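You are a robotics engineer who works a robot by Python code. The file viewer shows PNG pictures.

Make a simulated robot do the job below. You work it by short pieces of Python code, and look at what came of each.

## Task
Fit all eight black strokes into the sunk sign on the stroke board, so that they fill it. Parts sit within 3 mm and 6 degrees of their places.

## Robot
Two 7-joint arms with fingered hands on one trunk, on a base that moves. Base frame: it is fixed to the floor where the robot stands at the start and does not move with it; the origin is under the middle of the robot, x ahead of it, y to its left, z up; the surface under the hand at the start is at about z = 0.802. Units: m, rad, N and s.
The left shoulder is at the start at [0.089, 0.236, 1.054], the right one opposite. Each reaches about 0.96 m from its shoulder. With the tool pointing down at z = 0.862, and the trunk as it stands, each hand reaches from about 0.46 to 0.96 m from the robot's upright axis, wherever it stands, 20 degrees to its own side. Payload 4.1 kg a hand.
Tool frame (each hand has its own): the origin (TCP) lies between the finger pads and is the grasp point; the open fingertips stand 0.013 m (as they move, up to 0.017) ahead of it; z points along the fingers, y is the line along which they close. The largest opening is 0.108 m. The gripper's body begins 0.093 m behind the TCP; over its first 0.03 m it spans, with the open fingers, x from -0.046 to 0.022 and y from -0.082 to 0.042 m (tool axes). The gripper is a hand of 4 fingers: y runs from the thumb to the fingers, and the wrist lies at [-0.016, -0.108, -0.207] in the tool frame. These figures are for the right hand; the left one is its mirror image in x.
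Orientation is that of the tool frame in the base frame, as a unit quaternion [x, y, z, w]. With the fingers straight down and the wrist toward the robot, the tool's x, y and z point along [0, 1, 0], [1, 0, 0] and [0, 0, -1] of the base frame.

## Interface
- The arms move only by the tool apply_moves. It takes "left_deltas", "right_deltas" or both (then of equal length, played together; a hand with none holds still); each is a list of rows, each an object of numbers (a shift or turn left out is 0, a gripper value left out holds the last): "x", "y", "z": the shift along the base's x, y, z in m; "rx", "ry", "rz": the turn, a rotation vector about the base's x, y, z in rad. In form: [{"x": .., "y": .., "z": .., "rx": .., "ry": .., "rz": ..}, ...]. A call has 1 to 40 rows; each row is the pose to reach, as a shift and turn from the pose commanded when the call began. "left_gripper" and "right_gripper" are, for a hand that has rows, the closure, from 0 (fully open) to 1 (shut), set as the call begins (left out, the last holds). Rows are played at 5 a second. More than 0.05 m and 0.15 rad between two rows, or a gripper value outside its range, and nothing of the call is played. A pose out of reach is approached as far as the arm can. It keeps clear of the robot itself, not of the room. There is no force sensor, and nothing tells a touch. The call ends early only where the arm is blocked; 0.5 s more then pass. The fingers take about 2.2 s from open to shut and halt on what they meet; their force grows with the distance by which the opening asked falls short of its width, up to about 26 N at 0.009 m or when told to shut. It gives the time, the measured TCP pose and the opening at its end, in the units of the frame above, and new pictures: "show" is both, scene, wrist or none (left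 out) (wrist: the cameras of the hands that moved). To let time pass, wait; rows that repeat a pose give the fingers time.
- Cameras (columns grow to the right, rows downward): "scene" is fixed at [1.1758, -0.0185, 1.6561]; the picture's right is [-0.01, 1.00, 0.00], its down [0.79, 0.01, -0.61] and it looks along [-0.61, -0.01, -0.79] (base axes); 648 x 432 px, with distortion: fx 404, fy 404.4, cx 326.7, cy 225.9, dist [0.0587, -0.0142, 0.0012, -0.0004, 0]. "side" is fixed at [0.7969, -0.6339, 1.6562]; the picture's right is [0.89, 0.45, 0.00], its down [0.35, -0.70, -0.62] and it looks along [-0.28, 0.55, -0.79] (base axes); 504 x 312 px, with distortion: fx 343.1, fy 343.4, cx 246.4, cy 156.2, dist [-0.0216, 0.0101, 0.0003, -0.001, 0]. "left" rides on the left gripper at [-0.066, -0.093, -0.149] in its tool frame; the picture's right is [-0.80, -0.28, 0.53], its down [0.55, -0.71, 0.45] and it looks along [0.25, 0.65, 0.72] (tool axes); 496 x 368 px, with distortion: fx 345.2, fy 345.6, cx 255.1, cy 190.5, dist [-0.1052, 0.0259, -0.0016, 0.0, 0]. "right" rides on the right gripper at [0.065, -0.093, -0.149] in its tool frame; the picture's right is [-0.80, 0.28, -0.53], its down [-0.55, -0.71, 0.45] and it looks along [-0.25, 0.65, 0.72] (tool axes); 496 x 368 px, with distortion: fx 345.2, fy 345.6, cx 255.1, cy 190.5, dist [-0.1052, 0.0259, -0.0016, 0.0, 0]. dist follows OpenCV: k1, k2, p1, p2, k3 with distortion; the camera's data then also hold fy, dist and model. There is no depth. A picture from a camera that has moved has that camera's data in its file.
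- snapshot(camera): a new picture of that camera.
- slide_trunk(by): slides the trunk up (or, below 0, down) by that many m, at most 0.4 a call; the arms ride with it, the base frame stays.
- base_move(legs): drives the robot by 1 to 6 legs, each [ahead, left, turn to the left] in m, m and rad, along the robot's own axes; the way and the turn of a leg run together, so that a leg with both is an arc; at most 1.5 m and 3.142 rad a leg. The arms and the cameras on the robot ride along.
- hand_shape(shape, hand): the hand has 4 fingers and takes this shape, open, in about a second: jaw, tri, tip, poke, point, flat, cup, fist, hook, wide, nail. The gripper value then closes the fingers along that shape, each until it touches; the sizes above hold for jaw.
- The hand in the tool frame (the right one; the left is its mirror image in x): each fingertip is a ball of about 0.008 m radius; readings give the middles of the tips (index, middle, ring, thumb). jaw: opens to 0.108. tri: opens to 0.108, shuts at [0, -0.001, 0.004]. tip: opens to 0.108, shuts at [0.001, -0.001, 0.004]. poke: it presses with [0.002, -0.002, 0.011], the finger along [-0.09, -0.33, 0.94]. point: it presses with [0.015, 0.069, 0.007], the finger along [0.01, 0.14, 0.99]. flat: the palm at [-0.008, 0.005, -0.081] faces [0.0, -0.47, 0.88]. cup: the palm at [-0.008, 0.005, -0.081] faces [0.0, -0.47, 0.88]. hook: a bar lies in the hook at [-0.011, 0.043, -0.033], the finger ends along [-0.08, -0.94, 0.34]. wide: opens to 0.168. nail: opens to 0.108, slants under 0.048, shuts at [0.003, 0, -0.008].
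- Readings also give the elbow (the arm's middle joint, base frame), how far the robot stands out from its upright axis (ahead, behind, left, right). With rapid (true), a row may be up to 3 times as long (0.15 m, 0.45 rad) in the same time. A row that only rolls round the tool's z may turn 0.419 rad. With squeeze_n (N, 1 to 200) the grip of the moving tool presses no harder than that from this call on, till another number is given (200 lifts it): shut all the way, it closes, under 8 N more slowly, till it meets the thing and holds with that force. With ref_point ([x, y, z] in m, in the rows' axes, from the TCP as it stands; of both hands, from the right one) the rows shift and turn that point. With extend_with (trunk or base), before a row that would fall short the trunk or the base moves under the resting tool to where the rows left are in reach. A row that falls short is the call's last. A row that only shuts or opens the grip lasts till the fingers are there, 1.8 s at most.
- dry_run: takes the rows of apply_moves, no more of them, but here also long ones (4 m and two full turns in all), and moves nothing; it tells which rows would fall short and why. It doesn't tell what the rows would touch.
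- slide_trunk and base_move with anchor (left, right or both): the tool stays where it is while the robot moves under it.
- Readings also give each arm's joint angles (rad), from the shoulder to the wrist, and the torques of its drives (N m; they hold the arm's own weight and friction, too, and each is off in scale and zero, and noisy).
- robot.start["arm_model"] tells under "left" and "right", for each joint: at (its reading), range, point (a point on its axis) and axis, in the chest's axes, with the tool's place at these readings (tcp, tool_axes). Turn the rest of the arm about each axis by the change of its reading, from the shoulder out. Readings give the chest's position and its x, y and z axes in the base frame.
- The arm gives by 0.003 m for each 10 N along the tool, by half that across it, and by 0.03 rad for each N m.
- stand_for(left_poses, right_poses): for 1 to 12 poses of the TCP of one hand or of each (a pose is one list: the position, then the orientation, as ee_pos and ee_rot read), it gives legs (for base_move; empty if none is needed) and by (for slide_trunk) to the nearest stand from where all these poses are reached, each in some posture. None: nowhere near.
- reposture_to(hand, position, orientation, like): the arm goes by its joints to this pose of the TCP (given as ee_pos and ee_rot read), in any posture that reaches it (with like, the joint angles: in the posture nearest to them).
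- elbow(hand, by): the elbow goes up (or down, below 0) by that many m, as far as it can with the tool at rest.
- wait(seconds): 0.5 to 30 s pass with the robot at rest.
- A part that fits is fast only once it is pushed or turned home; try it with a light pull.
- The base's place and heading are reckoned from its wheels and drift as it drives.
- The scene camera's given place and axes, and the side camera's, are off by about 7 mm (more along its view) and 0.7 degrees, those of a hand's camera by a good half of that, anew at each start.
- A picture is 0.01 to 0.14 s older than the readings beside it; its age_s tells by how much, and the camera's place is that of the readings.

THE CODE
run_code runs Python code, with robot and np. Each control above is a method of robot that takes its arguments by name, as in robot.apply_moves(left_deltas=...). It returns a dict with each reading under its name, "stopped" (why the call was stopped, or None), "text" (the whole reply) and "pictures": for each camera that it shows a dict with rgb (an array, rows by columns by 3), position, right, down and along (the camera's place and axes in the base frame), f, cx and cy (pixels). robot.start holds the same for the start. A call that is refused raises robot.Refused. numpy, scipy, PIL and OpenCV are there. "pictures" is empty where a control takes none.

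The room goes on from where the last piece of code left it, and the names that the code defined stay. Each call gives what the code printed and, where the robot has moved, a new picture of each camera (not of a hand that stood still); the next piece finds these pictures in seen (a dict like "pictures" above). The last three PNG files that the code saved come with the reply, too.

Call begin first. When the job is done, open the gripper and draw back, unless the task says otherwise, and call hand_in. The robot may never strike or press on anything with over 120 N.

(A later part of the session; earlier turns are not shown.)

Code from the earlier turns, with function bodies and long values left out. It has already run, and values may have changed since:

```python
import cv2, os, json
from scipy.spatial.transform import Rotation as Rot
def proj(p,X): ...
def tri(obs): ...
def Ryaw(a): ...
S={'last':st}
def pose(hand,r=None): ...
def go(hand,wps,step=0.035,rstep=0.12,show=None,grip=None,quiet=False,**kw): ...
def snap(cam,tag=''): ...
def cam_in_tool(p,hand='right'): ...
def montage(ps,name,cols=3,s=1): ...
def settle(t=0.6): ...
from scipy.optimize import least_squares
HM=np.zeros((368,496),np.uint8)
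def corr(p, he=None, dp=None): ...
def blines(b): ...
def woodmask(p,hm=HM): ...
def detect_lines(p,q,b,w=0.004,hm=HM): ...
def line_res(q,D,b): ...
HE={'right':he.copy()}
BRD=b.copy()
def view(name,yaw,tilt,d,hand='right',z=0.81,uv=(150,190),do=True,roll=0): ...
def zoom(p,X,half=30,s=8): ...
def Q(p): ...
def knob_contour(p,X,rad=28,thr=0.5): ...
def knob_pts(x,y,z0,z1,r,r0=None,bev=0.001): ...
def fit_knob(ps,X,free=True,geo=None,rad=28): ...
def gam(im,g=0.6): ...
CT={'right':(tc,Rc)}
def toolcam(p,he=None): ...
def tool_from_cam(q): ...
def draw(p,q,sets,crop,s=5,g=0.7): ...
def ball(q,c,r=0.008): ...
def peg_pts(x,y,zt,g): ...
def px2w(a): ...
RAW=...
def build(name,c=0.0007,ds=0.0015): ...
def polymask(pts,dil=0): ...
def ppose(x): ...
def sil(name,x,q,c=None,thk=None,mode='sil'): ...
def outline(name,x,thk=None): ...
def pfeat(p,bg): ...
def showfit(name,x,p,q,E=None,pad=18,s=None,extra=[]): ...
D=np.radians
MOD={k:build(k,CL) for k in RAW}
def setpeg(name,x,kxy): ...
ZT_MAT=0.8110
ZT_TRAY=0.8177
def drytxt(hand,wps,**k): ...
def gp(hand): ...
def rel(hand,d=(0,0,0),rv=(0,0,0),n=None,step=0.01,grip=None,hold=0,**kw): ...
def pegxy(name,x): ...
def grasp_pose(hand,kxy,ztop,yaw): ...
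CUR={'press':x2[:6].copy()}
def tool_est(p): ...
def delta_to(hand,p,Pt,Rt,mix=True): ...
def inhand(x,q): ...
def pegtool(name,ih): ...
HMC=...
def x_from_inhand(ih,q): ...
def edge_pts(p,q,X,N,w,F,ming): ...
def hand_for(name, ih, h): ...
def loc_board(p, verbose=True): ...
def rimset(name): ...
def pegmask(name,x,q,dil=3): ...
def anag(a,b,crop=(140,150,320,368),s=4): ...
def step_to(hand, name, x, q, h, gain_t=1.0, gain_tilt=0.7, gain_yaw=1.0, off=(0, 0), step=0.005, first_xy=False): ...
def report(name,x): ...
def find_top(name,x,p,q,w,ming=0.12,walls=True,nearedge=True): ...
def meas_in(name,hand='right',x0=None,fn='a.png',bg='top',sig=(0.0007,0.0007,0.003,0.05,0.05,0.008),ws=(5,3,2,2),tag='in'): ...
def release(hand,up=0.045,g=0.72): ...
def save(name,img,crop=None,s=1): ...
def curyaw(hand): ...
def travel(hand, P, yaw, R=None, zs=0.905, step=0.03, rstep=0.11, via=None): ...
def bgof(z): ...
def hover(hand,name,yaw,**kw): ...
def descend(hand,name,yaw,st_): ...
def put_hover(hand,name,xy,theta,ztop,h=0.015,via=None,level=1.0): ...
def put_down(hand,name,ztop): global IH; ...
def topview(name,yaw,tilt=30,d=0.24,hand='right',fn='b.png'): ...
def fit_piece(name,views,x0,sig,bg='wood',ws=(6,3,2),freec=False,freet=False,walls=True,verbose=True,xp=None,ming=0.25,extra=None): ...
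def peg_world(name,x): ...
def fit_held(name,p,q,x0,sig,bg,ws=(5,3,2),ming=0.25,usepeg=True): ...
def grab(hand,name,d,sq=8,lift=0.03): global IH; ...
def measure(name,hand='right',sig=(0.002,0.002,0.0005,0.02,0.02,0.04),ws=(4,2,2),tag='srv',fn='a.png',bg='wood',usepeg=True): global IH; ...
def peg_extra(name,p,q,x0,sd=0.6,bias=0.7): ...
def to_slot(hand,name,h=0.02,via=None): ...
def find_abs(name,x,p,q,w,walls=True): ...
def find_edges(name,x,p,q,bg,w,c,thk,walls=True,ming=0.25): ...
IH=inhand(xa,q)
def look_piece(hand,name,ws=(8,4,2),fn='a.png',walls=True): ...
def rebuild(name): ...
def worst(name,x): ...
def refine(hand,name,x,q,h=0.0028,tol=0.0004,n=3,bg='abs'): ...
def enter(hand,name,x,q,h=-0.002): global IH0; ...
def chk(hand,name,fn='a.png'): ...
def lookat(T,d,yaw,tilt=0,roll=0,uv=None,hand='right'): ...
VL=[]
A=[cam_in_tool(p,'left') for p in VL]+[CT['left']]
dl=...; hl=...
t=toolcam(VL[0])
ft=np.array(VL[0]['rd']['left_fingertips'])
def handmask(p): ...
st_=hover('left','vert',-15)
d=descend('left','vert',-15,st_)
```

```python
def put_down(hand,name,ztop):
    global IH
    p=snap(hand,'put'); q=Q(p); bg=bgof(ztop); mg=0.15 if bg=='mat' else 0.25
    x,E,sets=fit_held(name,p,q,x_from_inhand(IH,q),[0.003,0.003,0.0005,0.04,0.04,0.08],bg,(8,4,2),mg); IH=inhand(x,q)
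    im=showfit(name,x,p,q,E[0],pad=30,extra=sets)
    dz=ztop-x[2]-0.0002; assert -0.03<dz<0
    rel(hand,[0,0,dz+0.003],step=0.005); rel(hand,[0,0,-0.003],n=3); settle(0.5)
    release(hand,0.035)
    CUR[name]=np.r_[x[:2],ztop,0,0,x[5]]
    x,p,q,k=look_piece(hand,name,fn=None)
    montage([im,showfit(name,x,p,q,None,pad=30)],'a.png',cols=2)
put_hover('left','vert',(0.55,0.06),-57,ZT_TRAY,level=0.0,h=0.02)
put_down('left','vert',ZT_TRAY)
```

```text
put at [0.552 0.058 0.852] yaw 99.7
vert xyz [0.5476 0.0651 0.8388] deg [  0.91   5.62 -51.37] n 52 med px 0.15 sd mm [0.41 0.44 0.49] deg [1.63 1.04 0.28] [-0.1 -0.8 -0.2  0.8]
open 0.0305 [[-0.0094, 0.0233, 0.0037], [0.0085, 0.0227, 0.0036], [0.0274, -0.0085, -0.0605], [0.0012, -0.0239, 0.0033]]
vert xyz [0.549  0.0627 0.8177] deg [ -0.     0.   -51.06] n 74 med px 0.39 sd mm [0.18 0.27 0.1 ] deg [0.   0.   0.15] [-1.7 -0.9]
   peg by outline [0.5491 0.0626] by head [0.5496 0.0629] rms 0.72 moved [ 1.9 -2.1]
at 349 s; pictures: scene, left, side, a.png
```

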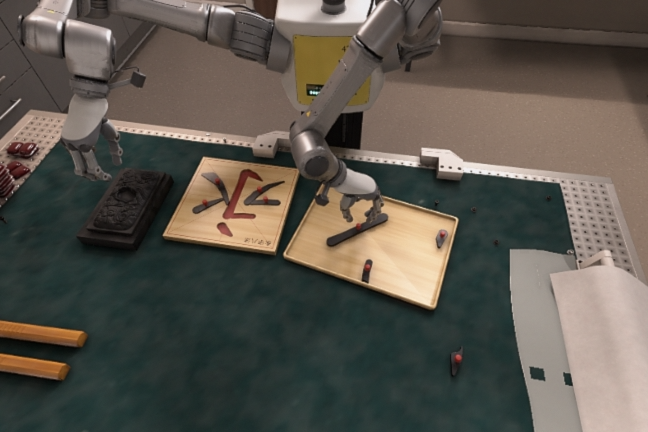

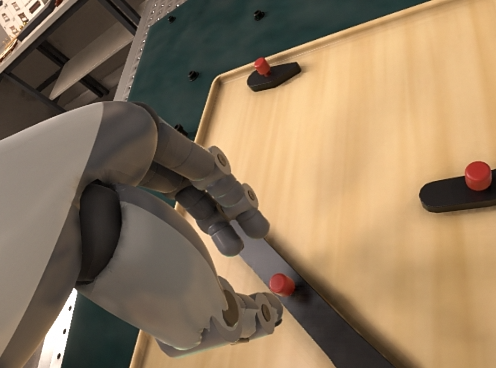

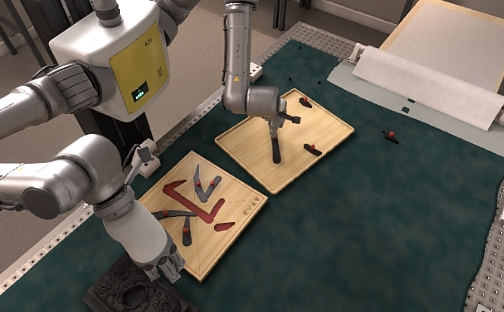

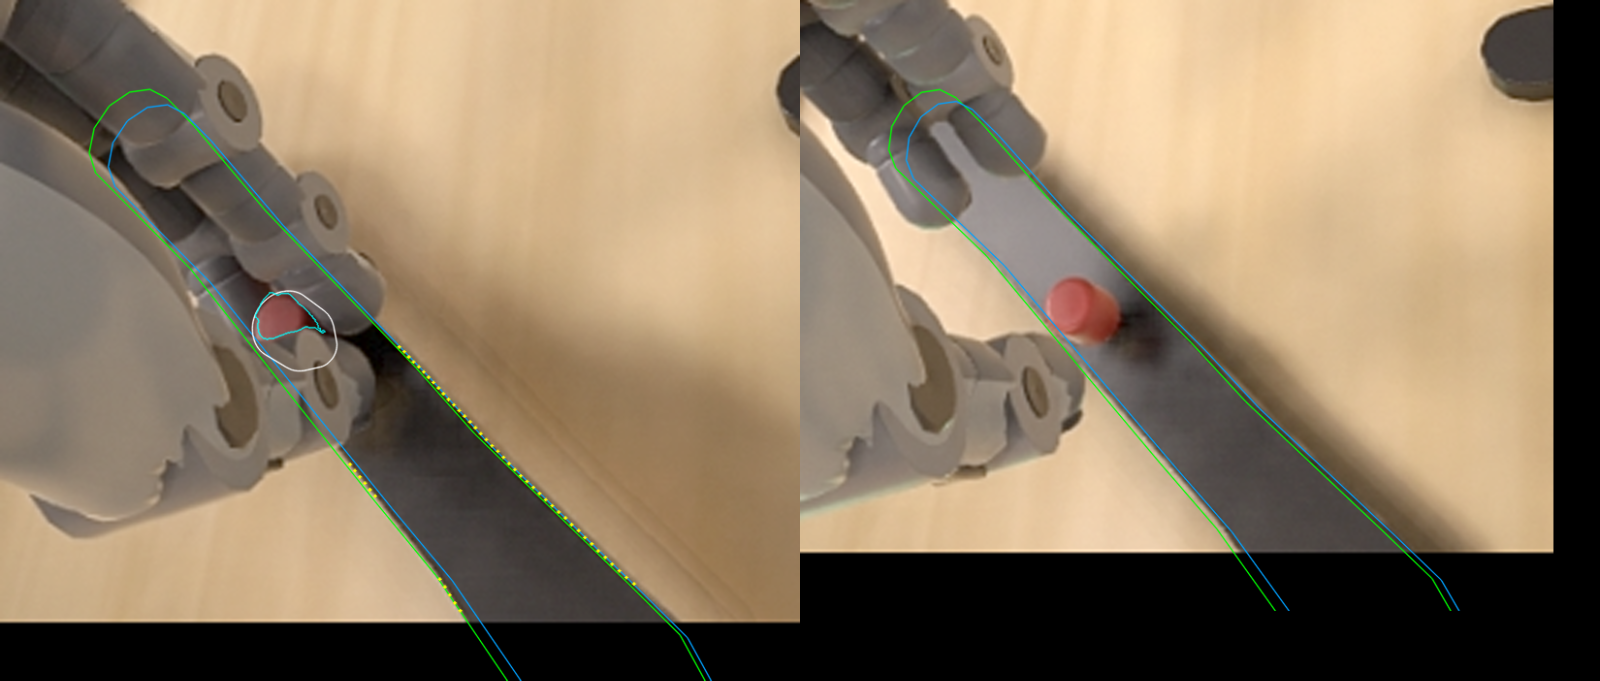

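```python
ps=snap('scene'); pd=snap('side')
def redc(p,uv0,r=6):
    u,v=np.round(uv0).astype(int); im=p['rgb'][v-r:v+r+1,u-r:u+r+1].astype(float); wv=np.clip(im[...,0]-1.45*im[...,1],0,None); yy,xx=np.mgrid[-r:r+1,-r:r+1]
    return np.array([u+(wv*xx).sum()/wv.sum(),v+(wv*yy).sum()/wv.sum()])
for nm,X,z in (('hook',(0.88,0.25,0.822),ZT_MAT),('dot',(0.565,0.272,0.829),ZT_TRAY)):
    ob=[(Q(p),redc(p,proj(Q(p),np.array(X)))) for p in (ps,pd)]; Xp,e=tri(ob); print(nm,np.round(Xp,4),e)
    CUR[nm]=np.r_[Xp[:2],z,0,0,D(-70)]
st_=hover('left','hook',5); print(S['last']['left_joint angles'])
```

```text
hook [0.8861 0.2477 0.8247] [array([ 0. , -0.1]), array([0., 0.])]
dot [0.5768 0.2697 0.829 ] [array([ 0.1, -0.1]), array([0. , 0.1])]
hook xyz [0.8863 0.2491 0.811 ] deg [  0.     0.   -71.38] n 44 med px 0.38 sd mm [0.21 0.15 0.1 ] deg [0.   0.   0.54] [-0.4  0.6]
   peg by outline [0.8863 0.2491] by head [0.8864 0.2489] rms 0.60 moved [0.3 1.2] 
[1.747, 0.731, -2.037, 1.121, 1.574, -0.661, 0.988]
at 356 s; pictures: scene, left, side, a.png
```

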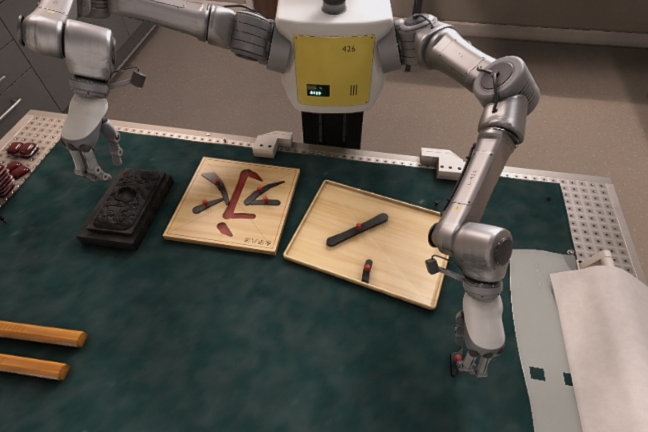

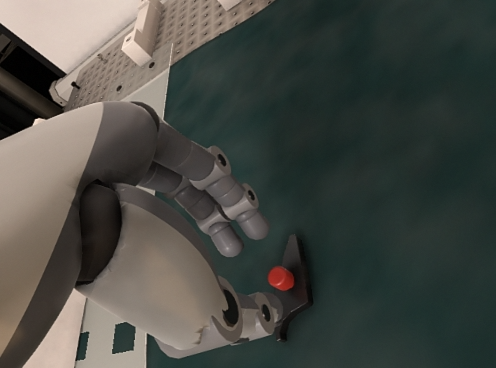

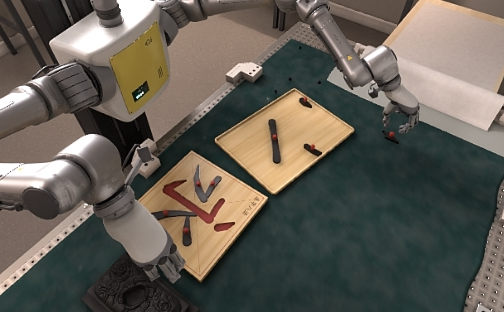

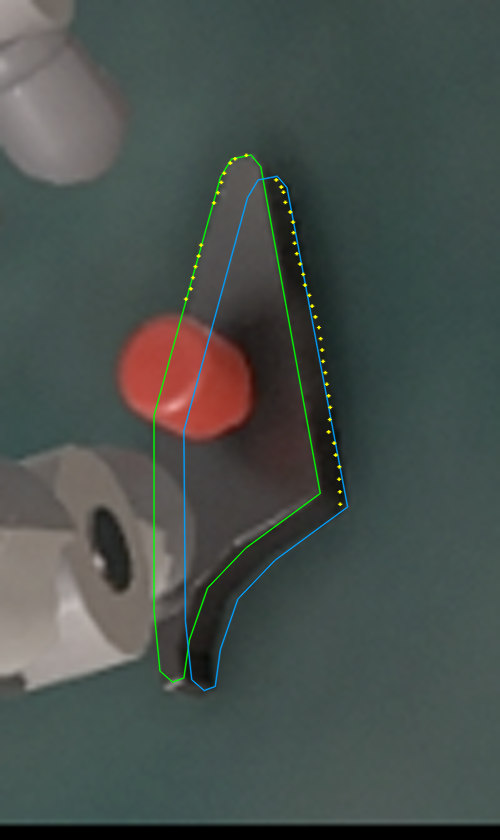

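```python
d=descend('left','hook',5,st_)
assert np.linalg.norm(d)<0.003
x,p,q=grab('left','hook',d,sq=8)
os.replace('a.png','b.png')
assert abs(pegtool('hook',IH)[2]-0.004)<0.003 and np.abs(x[3:5]).max()<D(10)
put_hover('left','hook',(0.625,0.165),45,ZT_TRAY,level=0.0,h=0.018)
put_down('left','hook',ZT_TRAY)
```

```text
d [  1.2  -1.4 -29.8] [ 0.13  0.24 -0.17]
hook xyz [0.887  0.2489 0.811 ] deg [ -0.     0.   -75.46] n 7 med px 0.35 sd mm [0.3  0.27 0.1 ] deg [0.   0.   3.06] [-0.1 -0.5]
   peg by outline [0.887  0.2489] by head [0.887 0.249] rms 1.09 moved [ 0.8 -0. ] 
left [ 1.5  1.  -0.6] [ 0.04  0.2  -0.13]
[[-0.0095, 0.0094, 0.0028], [0.0096, 0.0073, 0.0037], [0.0272, -0.0046, -0.0715], [-0.001, -0.0099, 0.0025]] 0.0049
hook xyz [0.8878 0.2503 0.8111] deg [ -0.49  -0.12 -70.83] n 9 med px 0.35 sd mm [0.47 0.3  0.49] deg [1.06 1.14 1.33] [ 0.8 -0.  -0.6 -0.4]
peg in tool [0.6 3.3 4.1]
[[-0.0095, 0.0094, 0.0028], [0.0096, 0.0073, 0.0037], [0.0272, -0.0046, -0.0715], [-0.001, -0.0099, 0.0025]]
hook xyz [0.8892 0.2482 0.8415] deg [ -2.42  -1.01 -67.88] n 20 med px 0.26 sd mm [0.41 0.26 0.48] deg [1.8  1.86 1.28] [ 0.1  0.2 -0.6  0.1]
peg in tool [1.1 3.1 4.1]
put at [0.627 0.163 0.85 ] yaw 117.9
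hook xyz [0.6257 0.1663 0.8354] deg [ 1.25 -1.83 45.85] n 8 med px 0.33 sd mm [0.7  0.52 0.49] deg [1.98 2.19 2.11] [ 0.6 -0.6 -0.7  0.5]
open 0.0304 [[-0.0095, 0.0221, 0.0054], [0.0094, 0.0229, 0.0031], [0.0273, -0.008, -0.0608], [0.0009, -0.025, 0.0031]]
hook xyz [0.6271 0.1651 0.8177] deg [ 0.   -0.   37.04] n 11 med px 0.59 sd mm [0.23 0.3  0.1 ] deg [0.   0.   0.78] [0.5 0.1]
   peg by outline [0.6271 0.1651] by head [0.627  0.1651] rms 0.59 moved [ 1.3 -1.2]
at 381 s; pictures: scene, left, side, b.png, a.png
```

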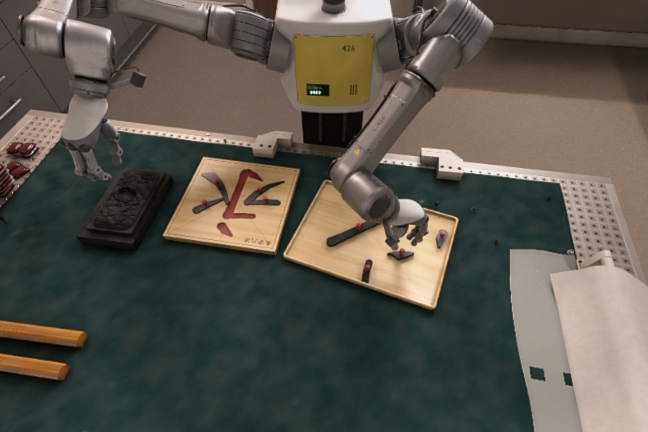

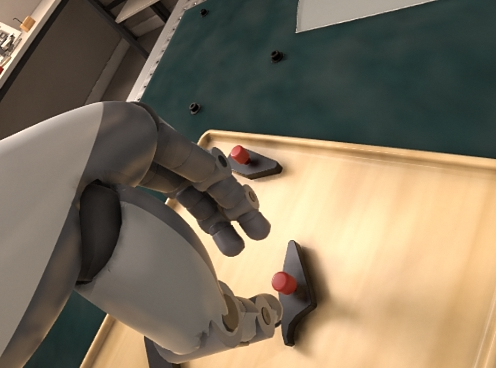

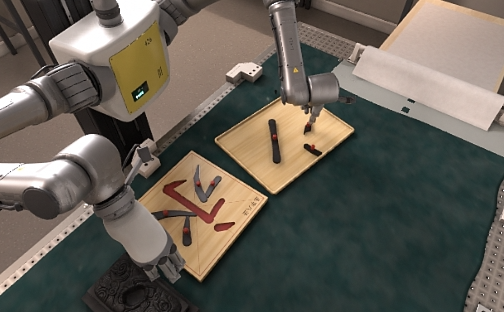

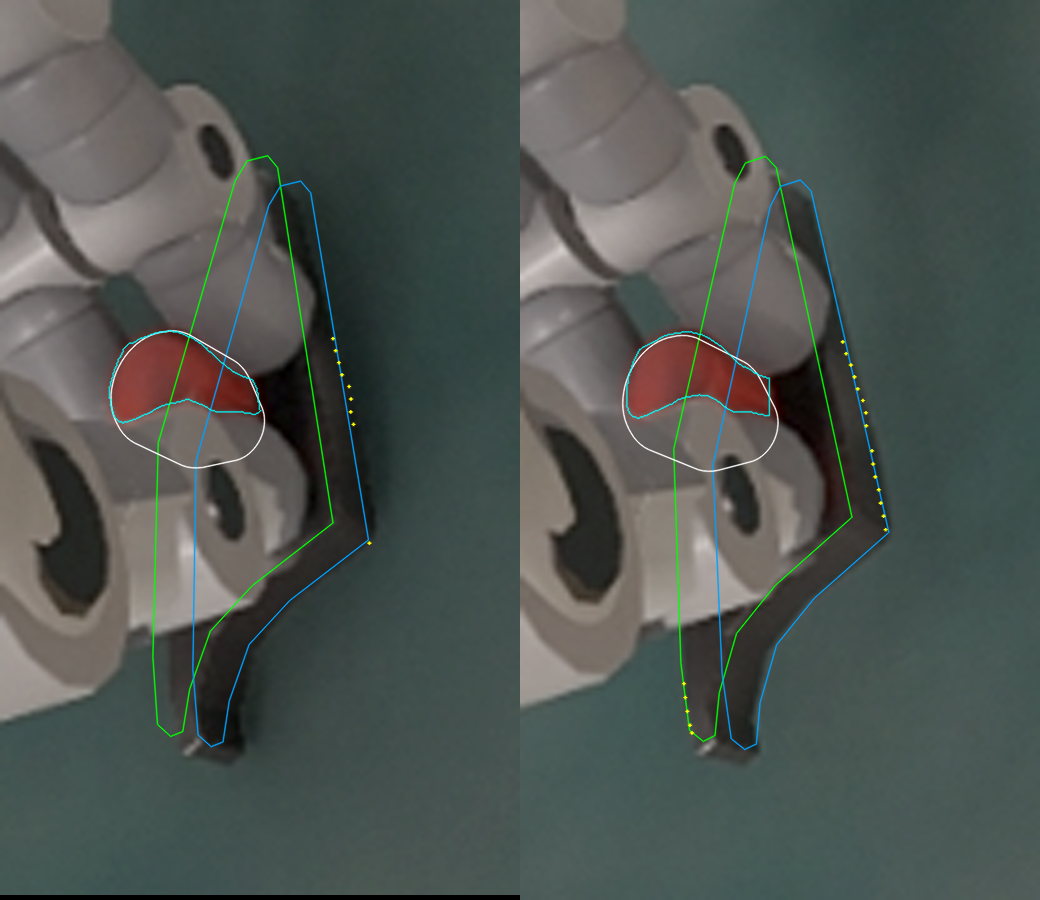

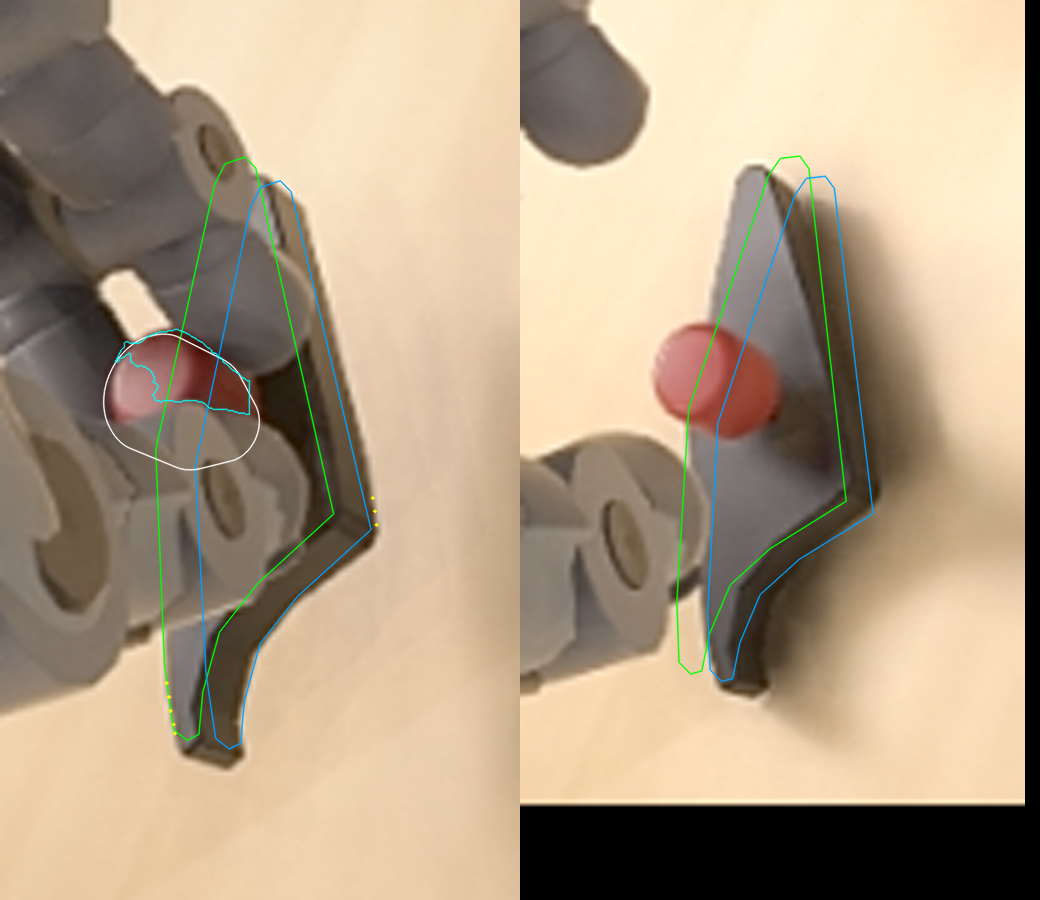

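```python
CUR['hook'][5]=D(45)
st_=hover('left','dot',-18); print(S['last']['left_joint angles'])
```

```text
dot xyz [0.5764 0.2691 0.8177] deg [  0.     0.   -64.17] n 43 med px 0.31 sd mm [0.14 0.11 0.1 ] deg [0.   0.   0.53] [0.7 0.1]
   peg by outline [0.5764 0.2691] by head [0.5762 0.2691] rms 0.70 moved [-0.6 -0.6] 
[1.883, 1.48, -2.143, 2.335, 0.86, -0.66, 1.286]
at 389 s; pictures: scene, left, side, a.png
```

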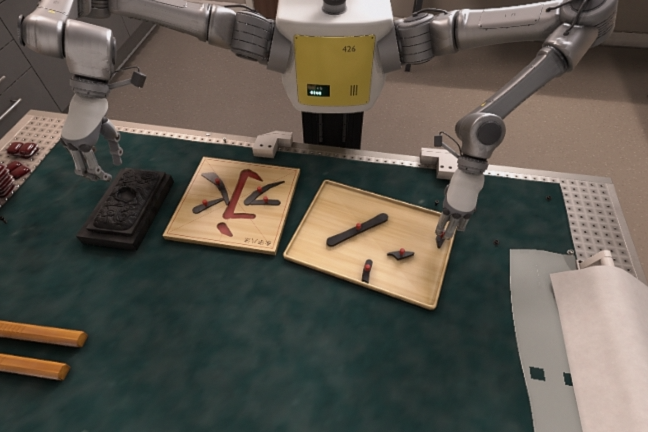

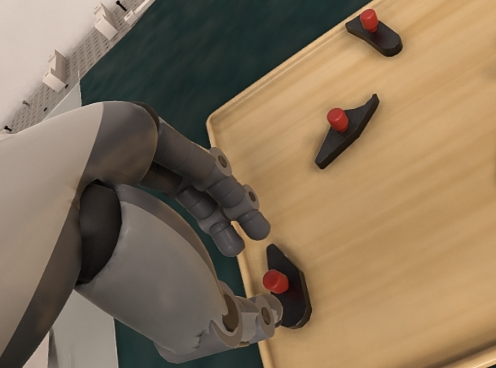

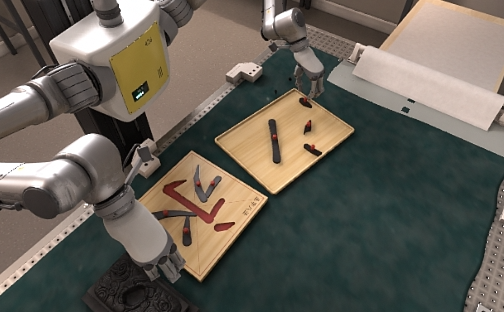

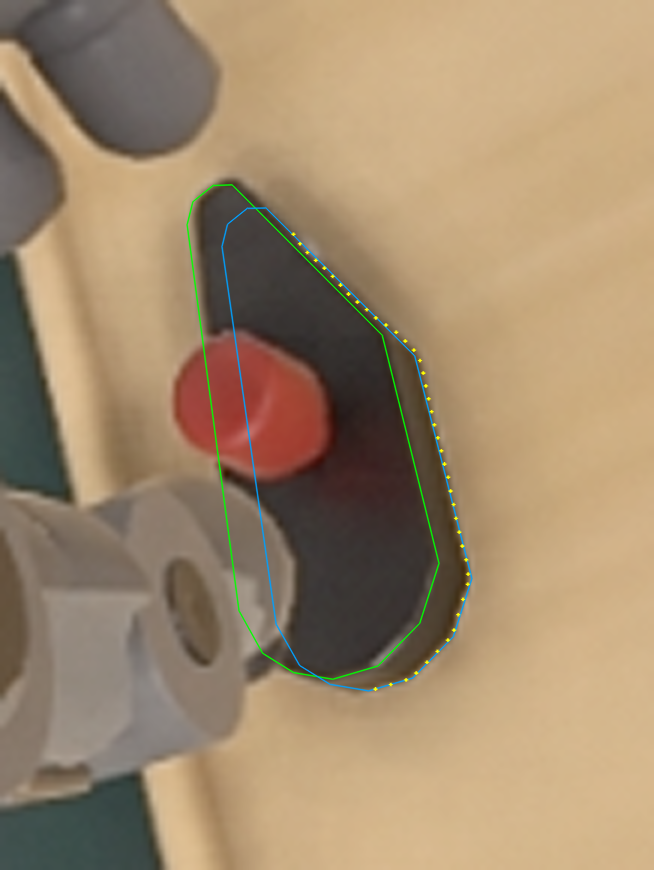

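```python
d=descend('left','dot',-18,st_)
assert np.linalg.norm(d)<0.003
x,p,q=grab('left','dot',d,sq=8)
os.replace('a.png','b.png')
assert abs(pegtool('dot',IH)[2]-0.004)<0.003 and np.abs(x[3:5]).max()<D(10)
put_hover('left','dot',(0.56,0.205),50,ZT_TRAY,level=0.0,h=0.018)
put_down('left','dot',ZT_TRAY)
P,R=pose('left'); go('left',[(np.r_[P[:2],0.94],None),((0.55,0.45,1.05),Ryaw(30))])
```

```text
d [  1.6   1.9 -29.8] [ 0.2  -0.18 -0.13]
dot xyz [0.577  0.2692 0.8177] deg [ -0.    0.  -65.7] n 18 med px 0.05 sd mm [0.24 0.13 0.1 ] deg [0.   0.   1.03] [ 0. -0.]
   peg by outline [0.577  0.2692] by head [0.577  0.2692] rms 1.08 moved [0.5 0.1] 
left [-1.6 -0.6 -0.2] [ 0.16  0.31 -0.12]
[[-0.0091, 0.0052, 0.0044], [0.0098, 0.0088, 0.0037], [0.0269, -0.0049, -0.0717], [-0.0009, -0.0111, 0.0037]] 0.0029
dot xyz [0.5764 0.2704 0.818 ] deg [ -0.37   0.82 -59.55] n 36 med px 0.10 sd mm [0.26 0.15 0.45] deg [0.97 0.94 0.69] [ 0.3 -0.5 -0.8 -1. ]
peg in tool [1.3 1.5 4.4]
[[-0.0106, 0.0055, 0.0048], [0.0098, 0.0088, 0.0037], [0.0268, -0.0052, -0.0714], [-0.0009, -0.0111, 0.0037]]
dot xyz [0.5759 0.2695 0.8496] deg [ -0.8    1.78 -59.13] n 36 med px 0.08 sd mm [0.25 0.18 0.45] deg [1.56 1.44 0.75] [-0.1  0.1 -0.  -0.1]
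peg in tool [1.6 1.6 4.4]
put at [0.561 0.204 0.851] yaw 91.3
dot xyz [0.5602 0.2051 0.8383] deg [-4.04 -2.4  51.12] n 36 med px 0.09 sd mm [0.21 0.23 0.45] deg [1.29 1.65 0.79] [-0.2 -1.  -1.1 -0.8]
open 0.0306 [[-0.0091, 0.0218, 0.0044], [0.0098, 0.0238, 0.0038], [0.027, -0.0064, -0.06], [0.0008, -0.0235, 0.0033]]
dot xyz [0.5598 0.2064 0.8177] deg [-0.  -0.  49.8] n 34 med px 0.19 sd mm [0.12 0.13 0.1 ] deg [0.   0.   0.46] [ 0.3 -0.7]
   peg by outline [0.5598 0.2064] by head [0.5597 0.2066] rms 0.54 moved [-0.5  1.5] 
go left at [0.552  0.4512 1.0495] yaw 30.0 err mm [-2.  -1.2  0.5] deg [0.17 0.3  0.  ] w 0.0306 stopped None
at 415 s; pictures: scene, left, side, b.png, a.png
```

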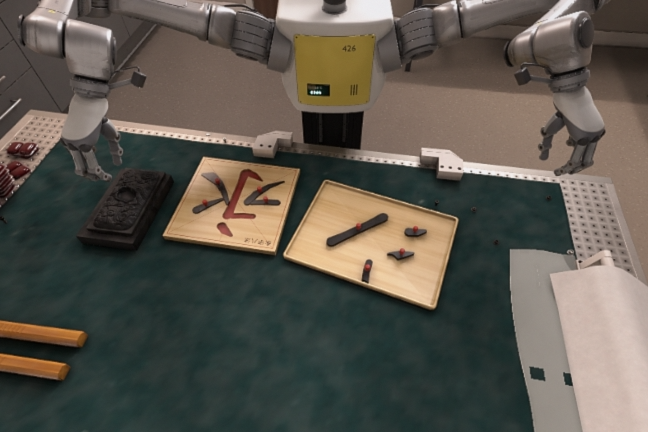

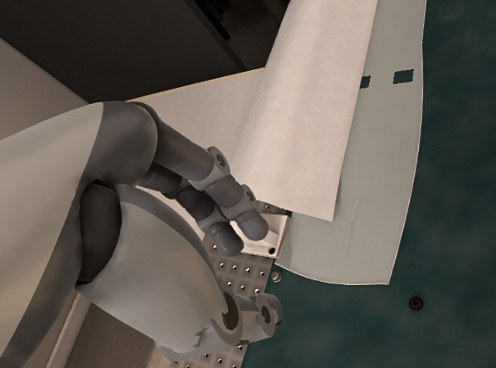

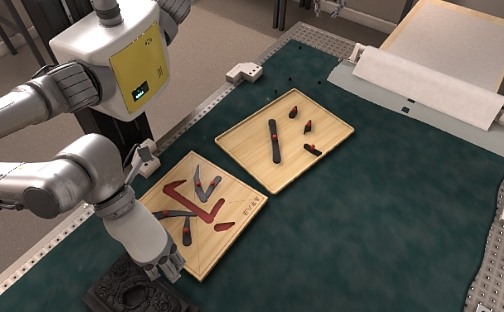

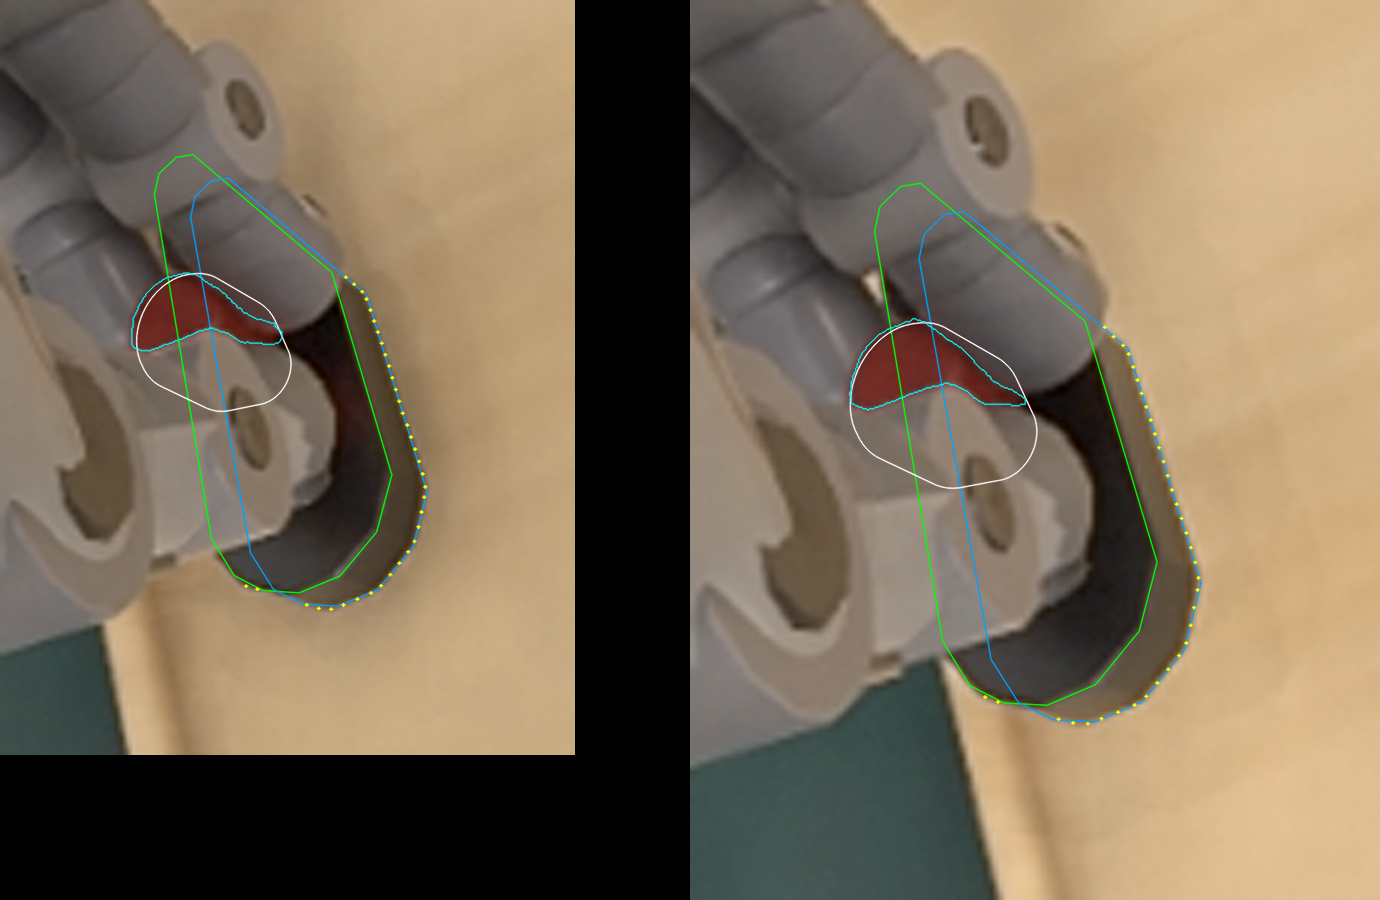

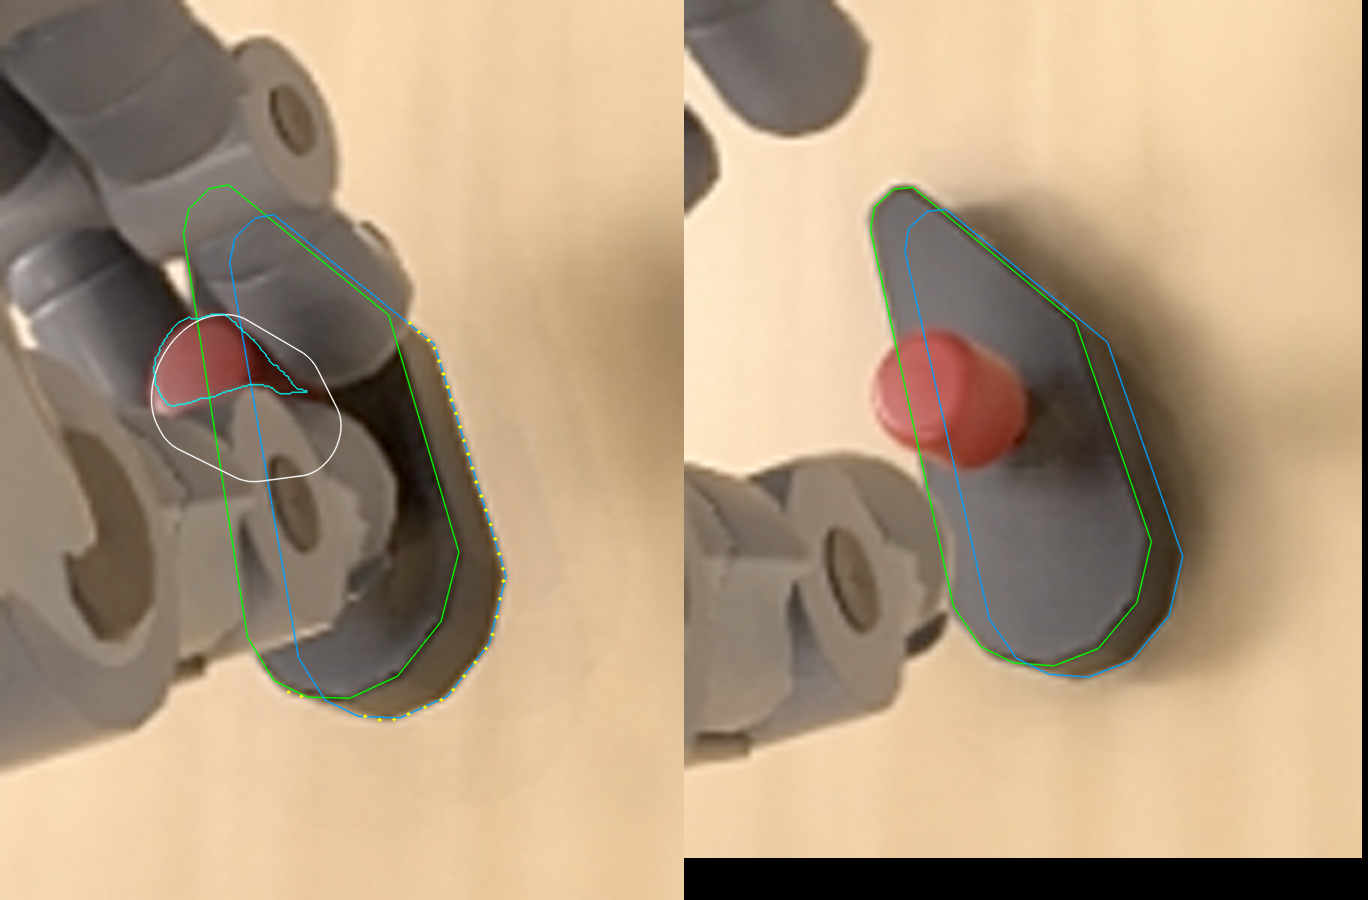

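```python
go('right',[((0.55,-0.2,0.98),Ryaw(-60))])
pt,xt=topview('vert',-100,d=0.28)
xr,E=fit_piece('vert',[(pt,Q(pt))],np.r_[xt[:5],xt[5]+np.pi],[0.02,0.02,0.0004,1e-5,1e-5,0.3],ws=(8,4,2))
```

```text
go right at [ 0.5523 -0.1989  0.9783] yaw -60.3 err mm [-2.3 -1.1  1.7] deg [0.05 0.25 0.34] w 0.0313 stopped None
vert xyz [0.5524 0.0602 0.8175] deg [  0.     0.   -50.76] n 208 med px 0.13 sd mm [0.07 0.11 0.26] deg [0.   0.   0.05] 
vert peg [-0.4 -0.4]
lo [463 286] s 1.6539440203562341
vert xyz [0.5527 0.0607 0.8172] deg [  0.     0.   129.76] n 196 med px 0.39 sd mm [0.11 0.18 0.34] deg [0.   0.   0.09]
at 422 s; pictures: scene, right, side, b.png
```

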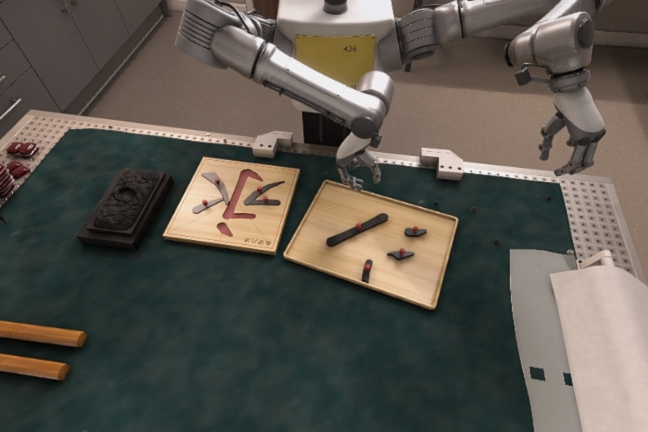

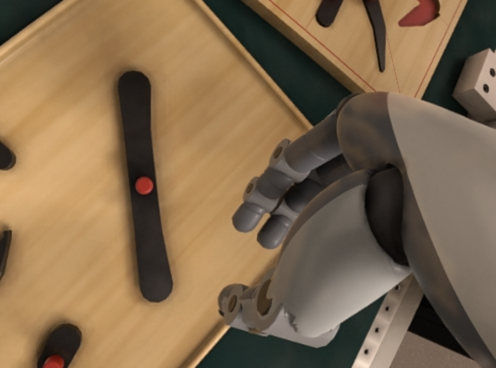

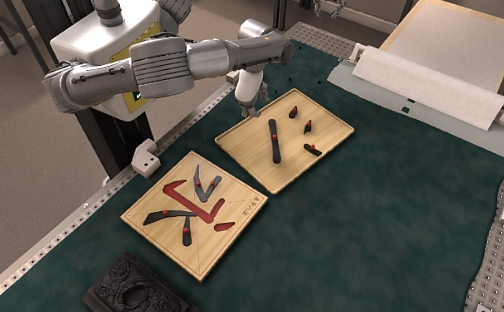

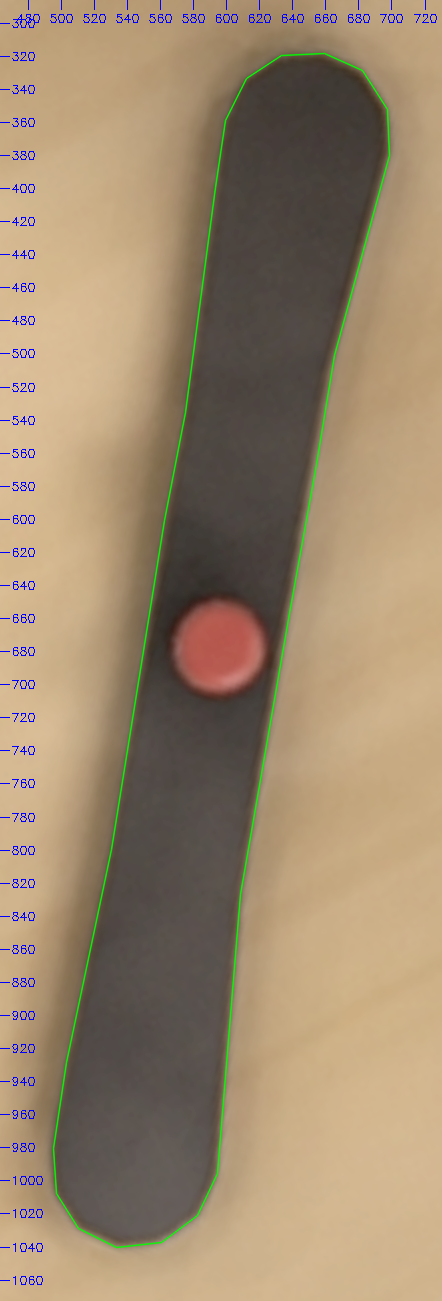

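```python
for y in (-196,-185):
    Pg,Rg=grasp_pose('right',pegxy('vert',CUR['vert']),ZT_TRAY,y)
    print(y,drytxt('right',[(np.r_[Pg[:2],0.905],Rg),(Pg,None),(np.r_[Pg[:2],0.905],Rg),((0.43,-0.268,0.905),Ryaw(y+51)),((0.43,-0.268,0.835),None)]))
pth,xth=topview('hook',-10,d=0.23,fn='a.png')
ptd,xtd=topview('dot',-10,d=0.23,fn='b.png')
```

```text
-196 every row is in reach
-185 every row is in reach
hook xyz [0.629  0.1616 0.8177] deg [-0.   -0.   46.29] n 70 med px 0.09 sd mm [0.06 0.18 0.38] deg [0.  0.  0.2] 
hook peg [0.4 0.9]
lo [296 825] s 4
dot xyz [0.5592 0.2052 0.8178] deg [-0.   -0.   49.09] n 87 med px 0.11 sd mm [0.06 0.1  0.34] deg [0.   0.   0.23] 
dot peg [-0.2  0.2]
lo [526  62] s 4
at 428 s; pictures: scene, right, side, a.png, b.png
```

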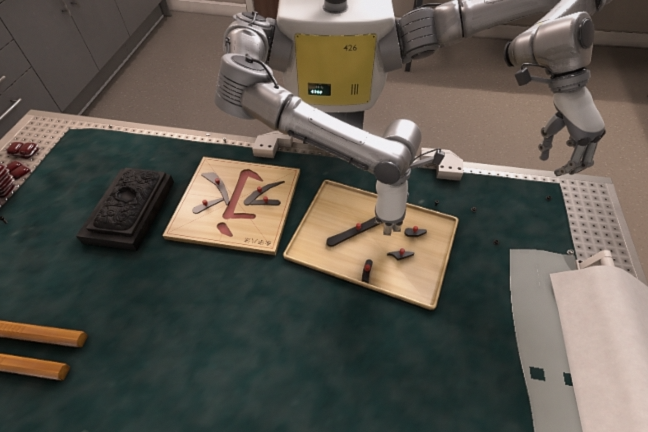

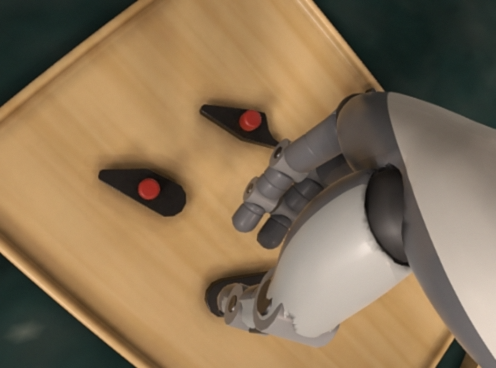

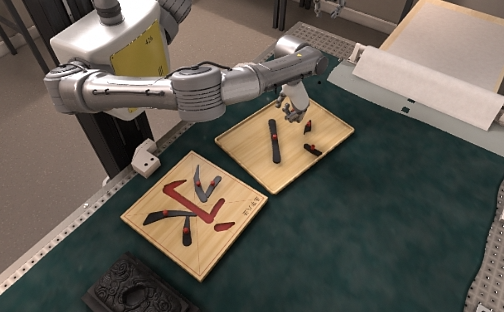

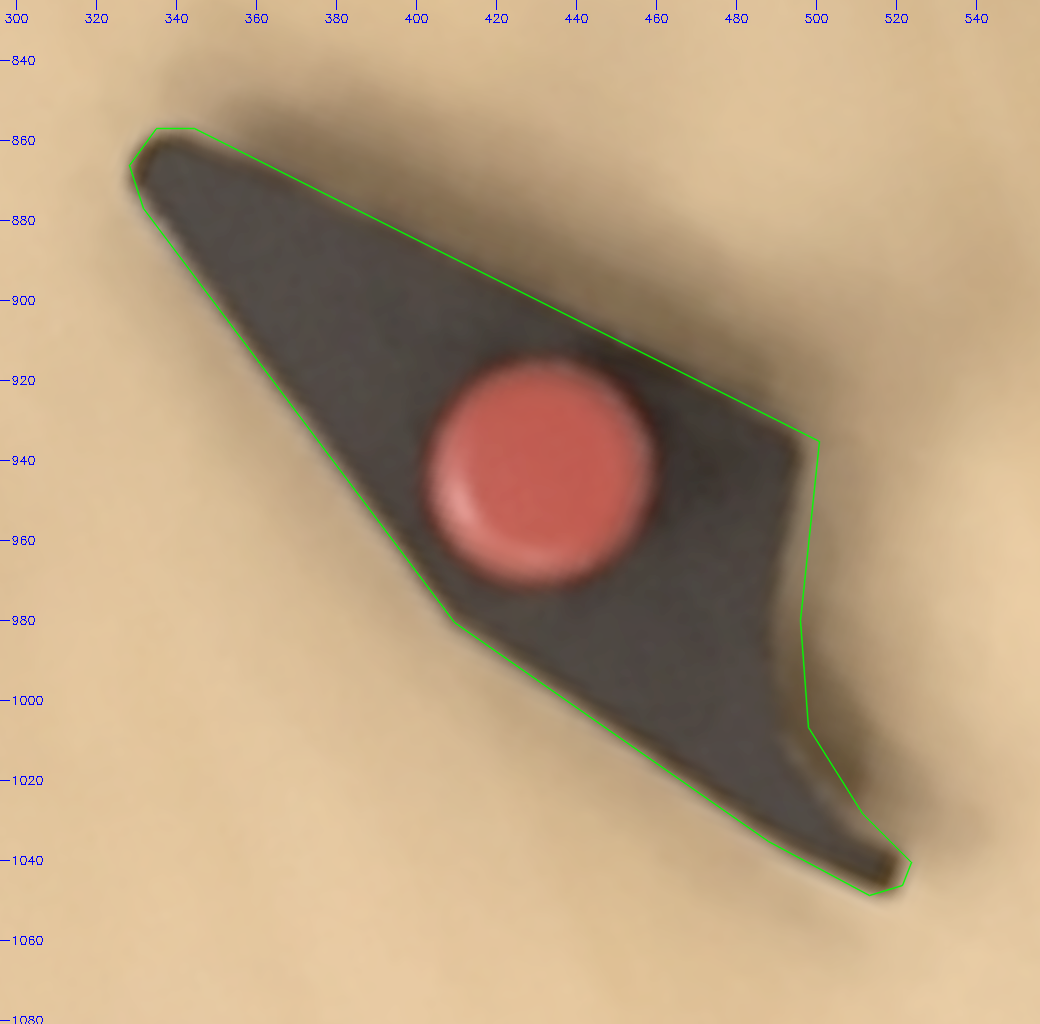

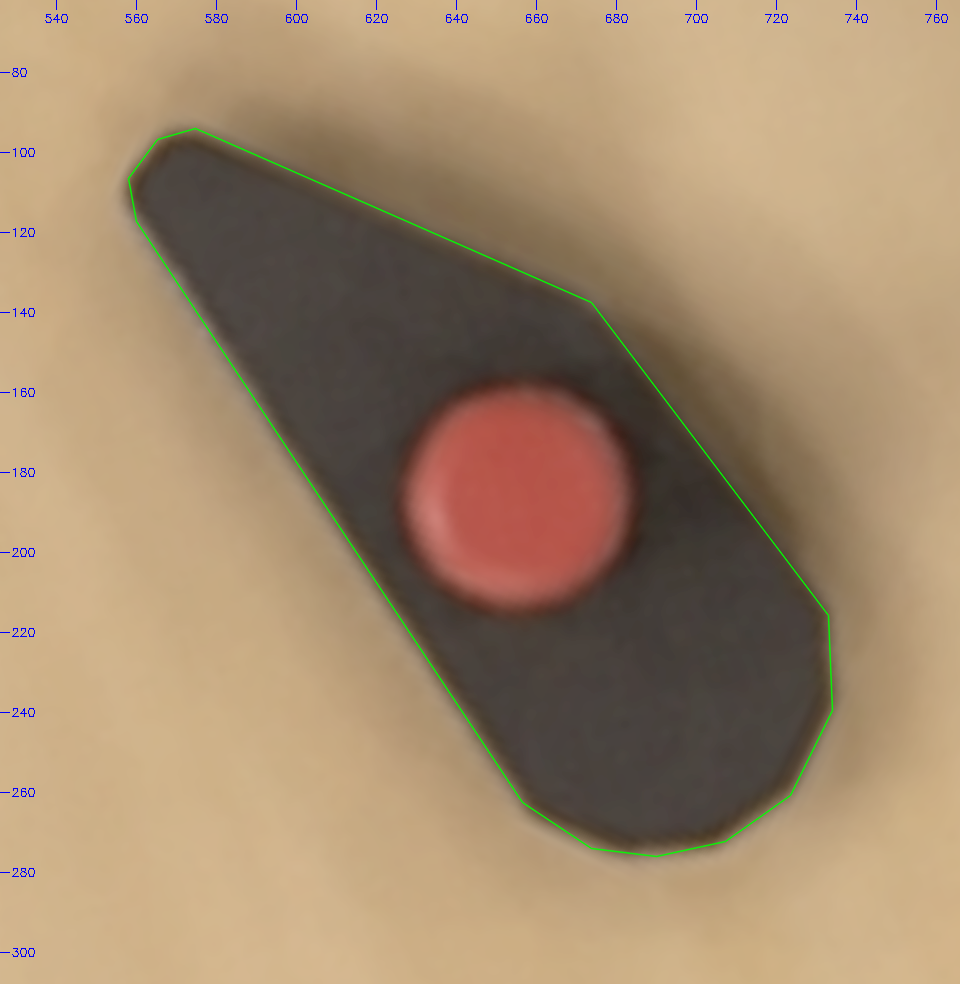

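```python
RAW['hook']=[(500,932.5,1),(345,855,1),(334,855,1),(326,866,1),(330,878,1),(408,982,1),(487,1037,1),(514,1051,1),(522,1047,1),(524,1037,1),(510,1029.5,1),(495.5,1007,1),(493,980,1)]
rebuild('hook')
RAW['vert']=[(a,b_,1) for a,b_,_ in RAW['vert']]; rebuild('vert')
P,R=pose('right'); go('right',[(np.r_[P[:2],0.91],None),((0.55,0.08,0.91),Ryaw(-60))])
st_=hover('right','vert',-192)
d=descend('right','vert',-192,st_)
assert np.linalg.norm(d)<0.003
x,p,q=grab('right','vert',d,sq=8)
```

```text
go right at [0.5494 0.0791 0.9112] yaw -60.3 err mm [ 0.6  0.9 -1.2] deg [0.11 0.03 0.34] w 0.0313 stopped None
vert xyz [0.5508 0.06   0.8177] deg [  0.     0.   -50.98] n 83 med px 0.18 sd mm [0.12 0.14 0.1 ] deg [0.   0.   0.12] [-0.1  0.4]
   peg by outline [0.5502 0.0601] by head [0.5503 0.06  ] rms 0.47 moved [-1.6 -0.4] 
d [ -0.9  -0.2 -31.2] [-0.04  0.16 -0.23]
vert xyz [0.552  0.0594 0.8177] deg [  0.    -0.   -50.97] n 63 med px 0.17 sd mm [0.12 0.16 0.1 ] deg [0.   0.   0.11] [0.9 0.5]
   peg by outline [0.5514 0.0595] by head [0.5512 0.0594] rms 0.88 moved [ 0.9 -0.7] 
left [-0.6  0.9  0.7] [-0.01  0.1  -0.21]
[[0.0078, 0.0125, 0.0044], [-0.0093, 0.0023, 0.0034], [-0.0275, -0.0051, -0.0698], [0.0009, -0.0101, 0.0033]] 0.005
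vert xyz [0.5508 0.0557 0.8173] deg [  1.01   1.41 -52.32] n 87 med px 0.19 sd mm [0.17 0.13 0.4 ] deg [0.87 0.86 0.25] [-0.1 -0.1  0.9  0.1]
peg in tool [3.1 2.1 5.1]
[[0.0084, 0.0106, 0.004], [-0.0093, 0.0023, 0.0034], [-0.0275, -0.0051, -0.0698], [0.0018, -0.0113, 0.0025]]
vert xyz [0.5517 0.0569 0.8464] deg [  1.41   3.26 -51.83] n 115 med px 0.30 sd mm [0.18 0.13 0.44] deg [1.2  1.02 0.24] [-0.9 -0.6  0.9 -0.4]
peg in tool [3.  1.6 5.1]
at 445 s; pictures: scene, right, side, a.png
```

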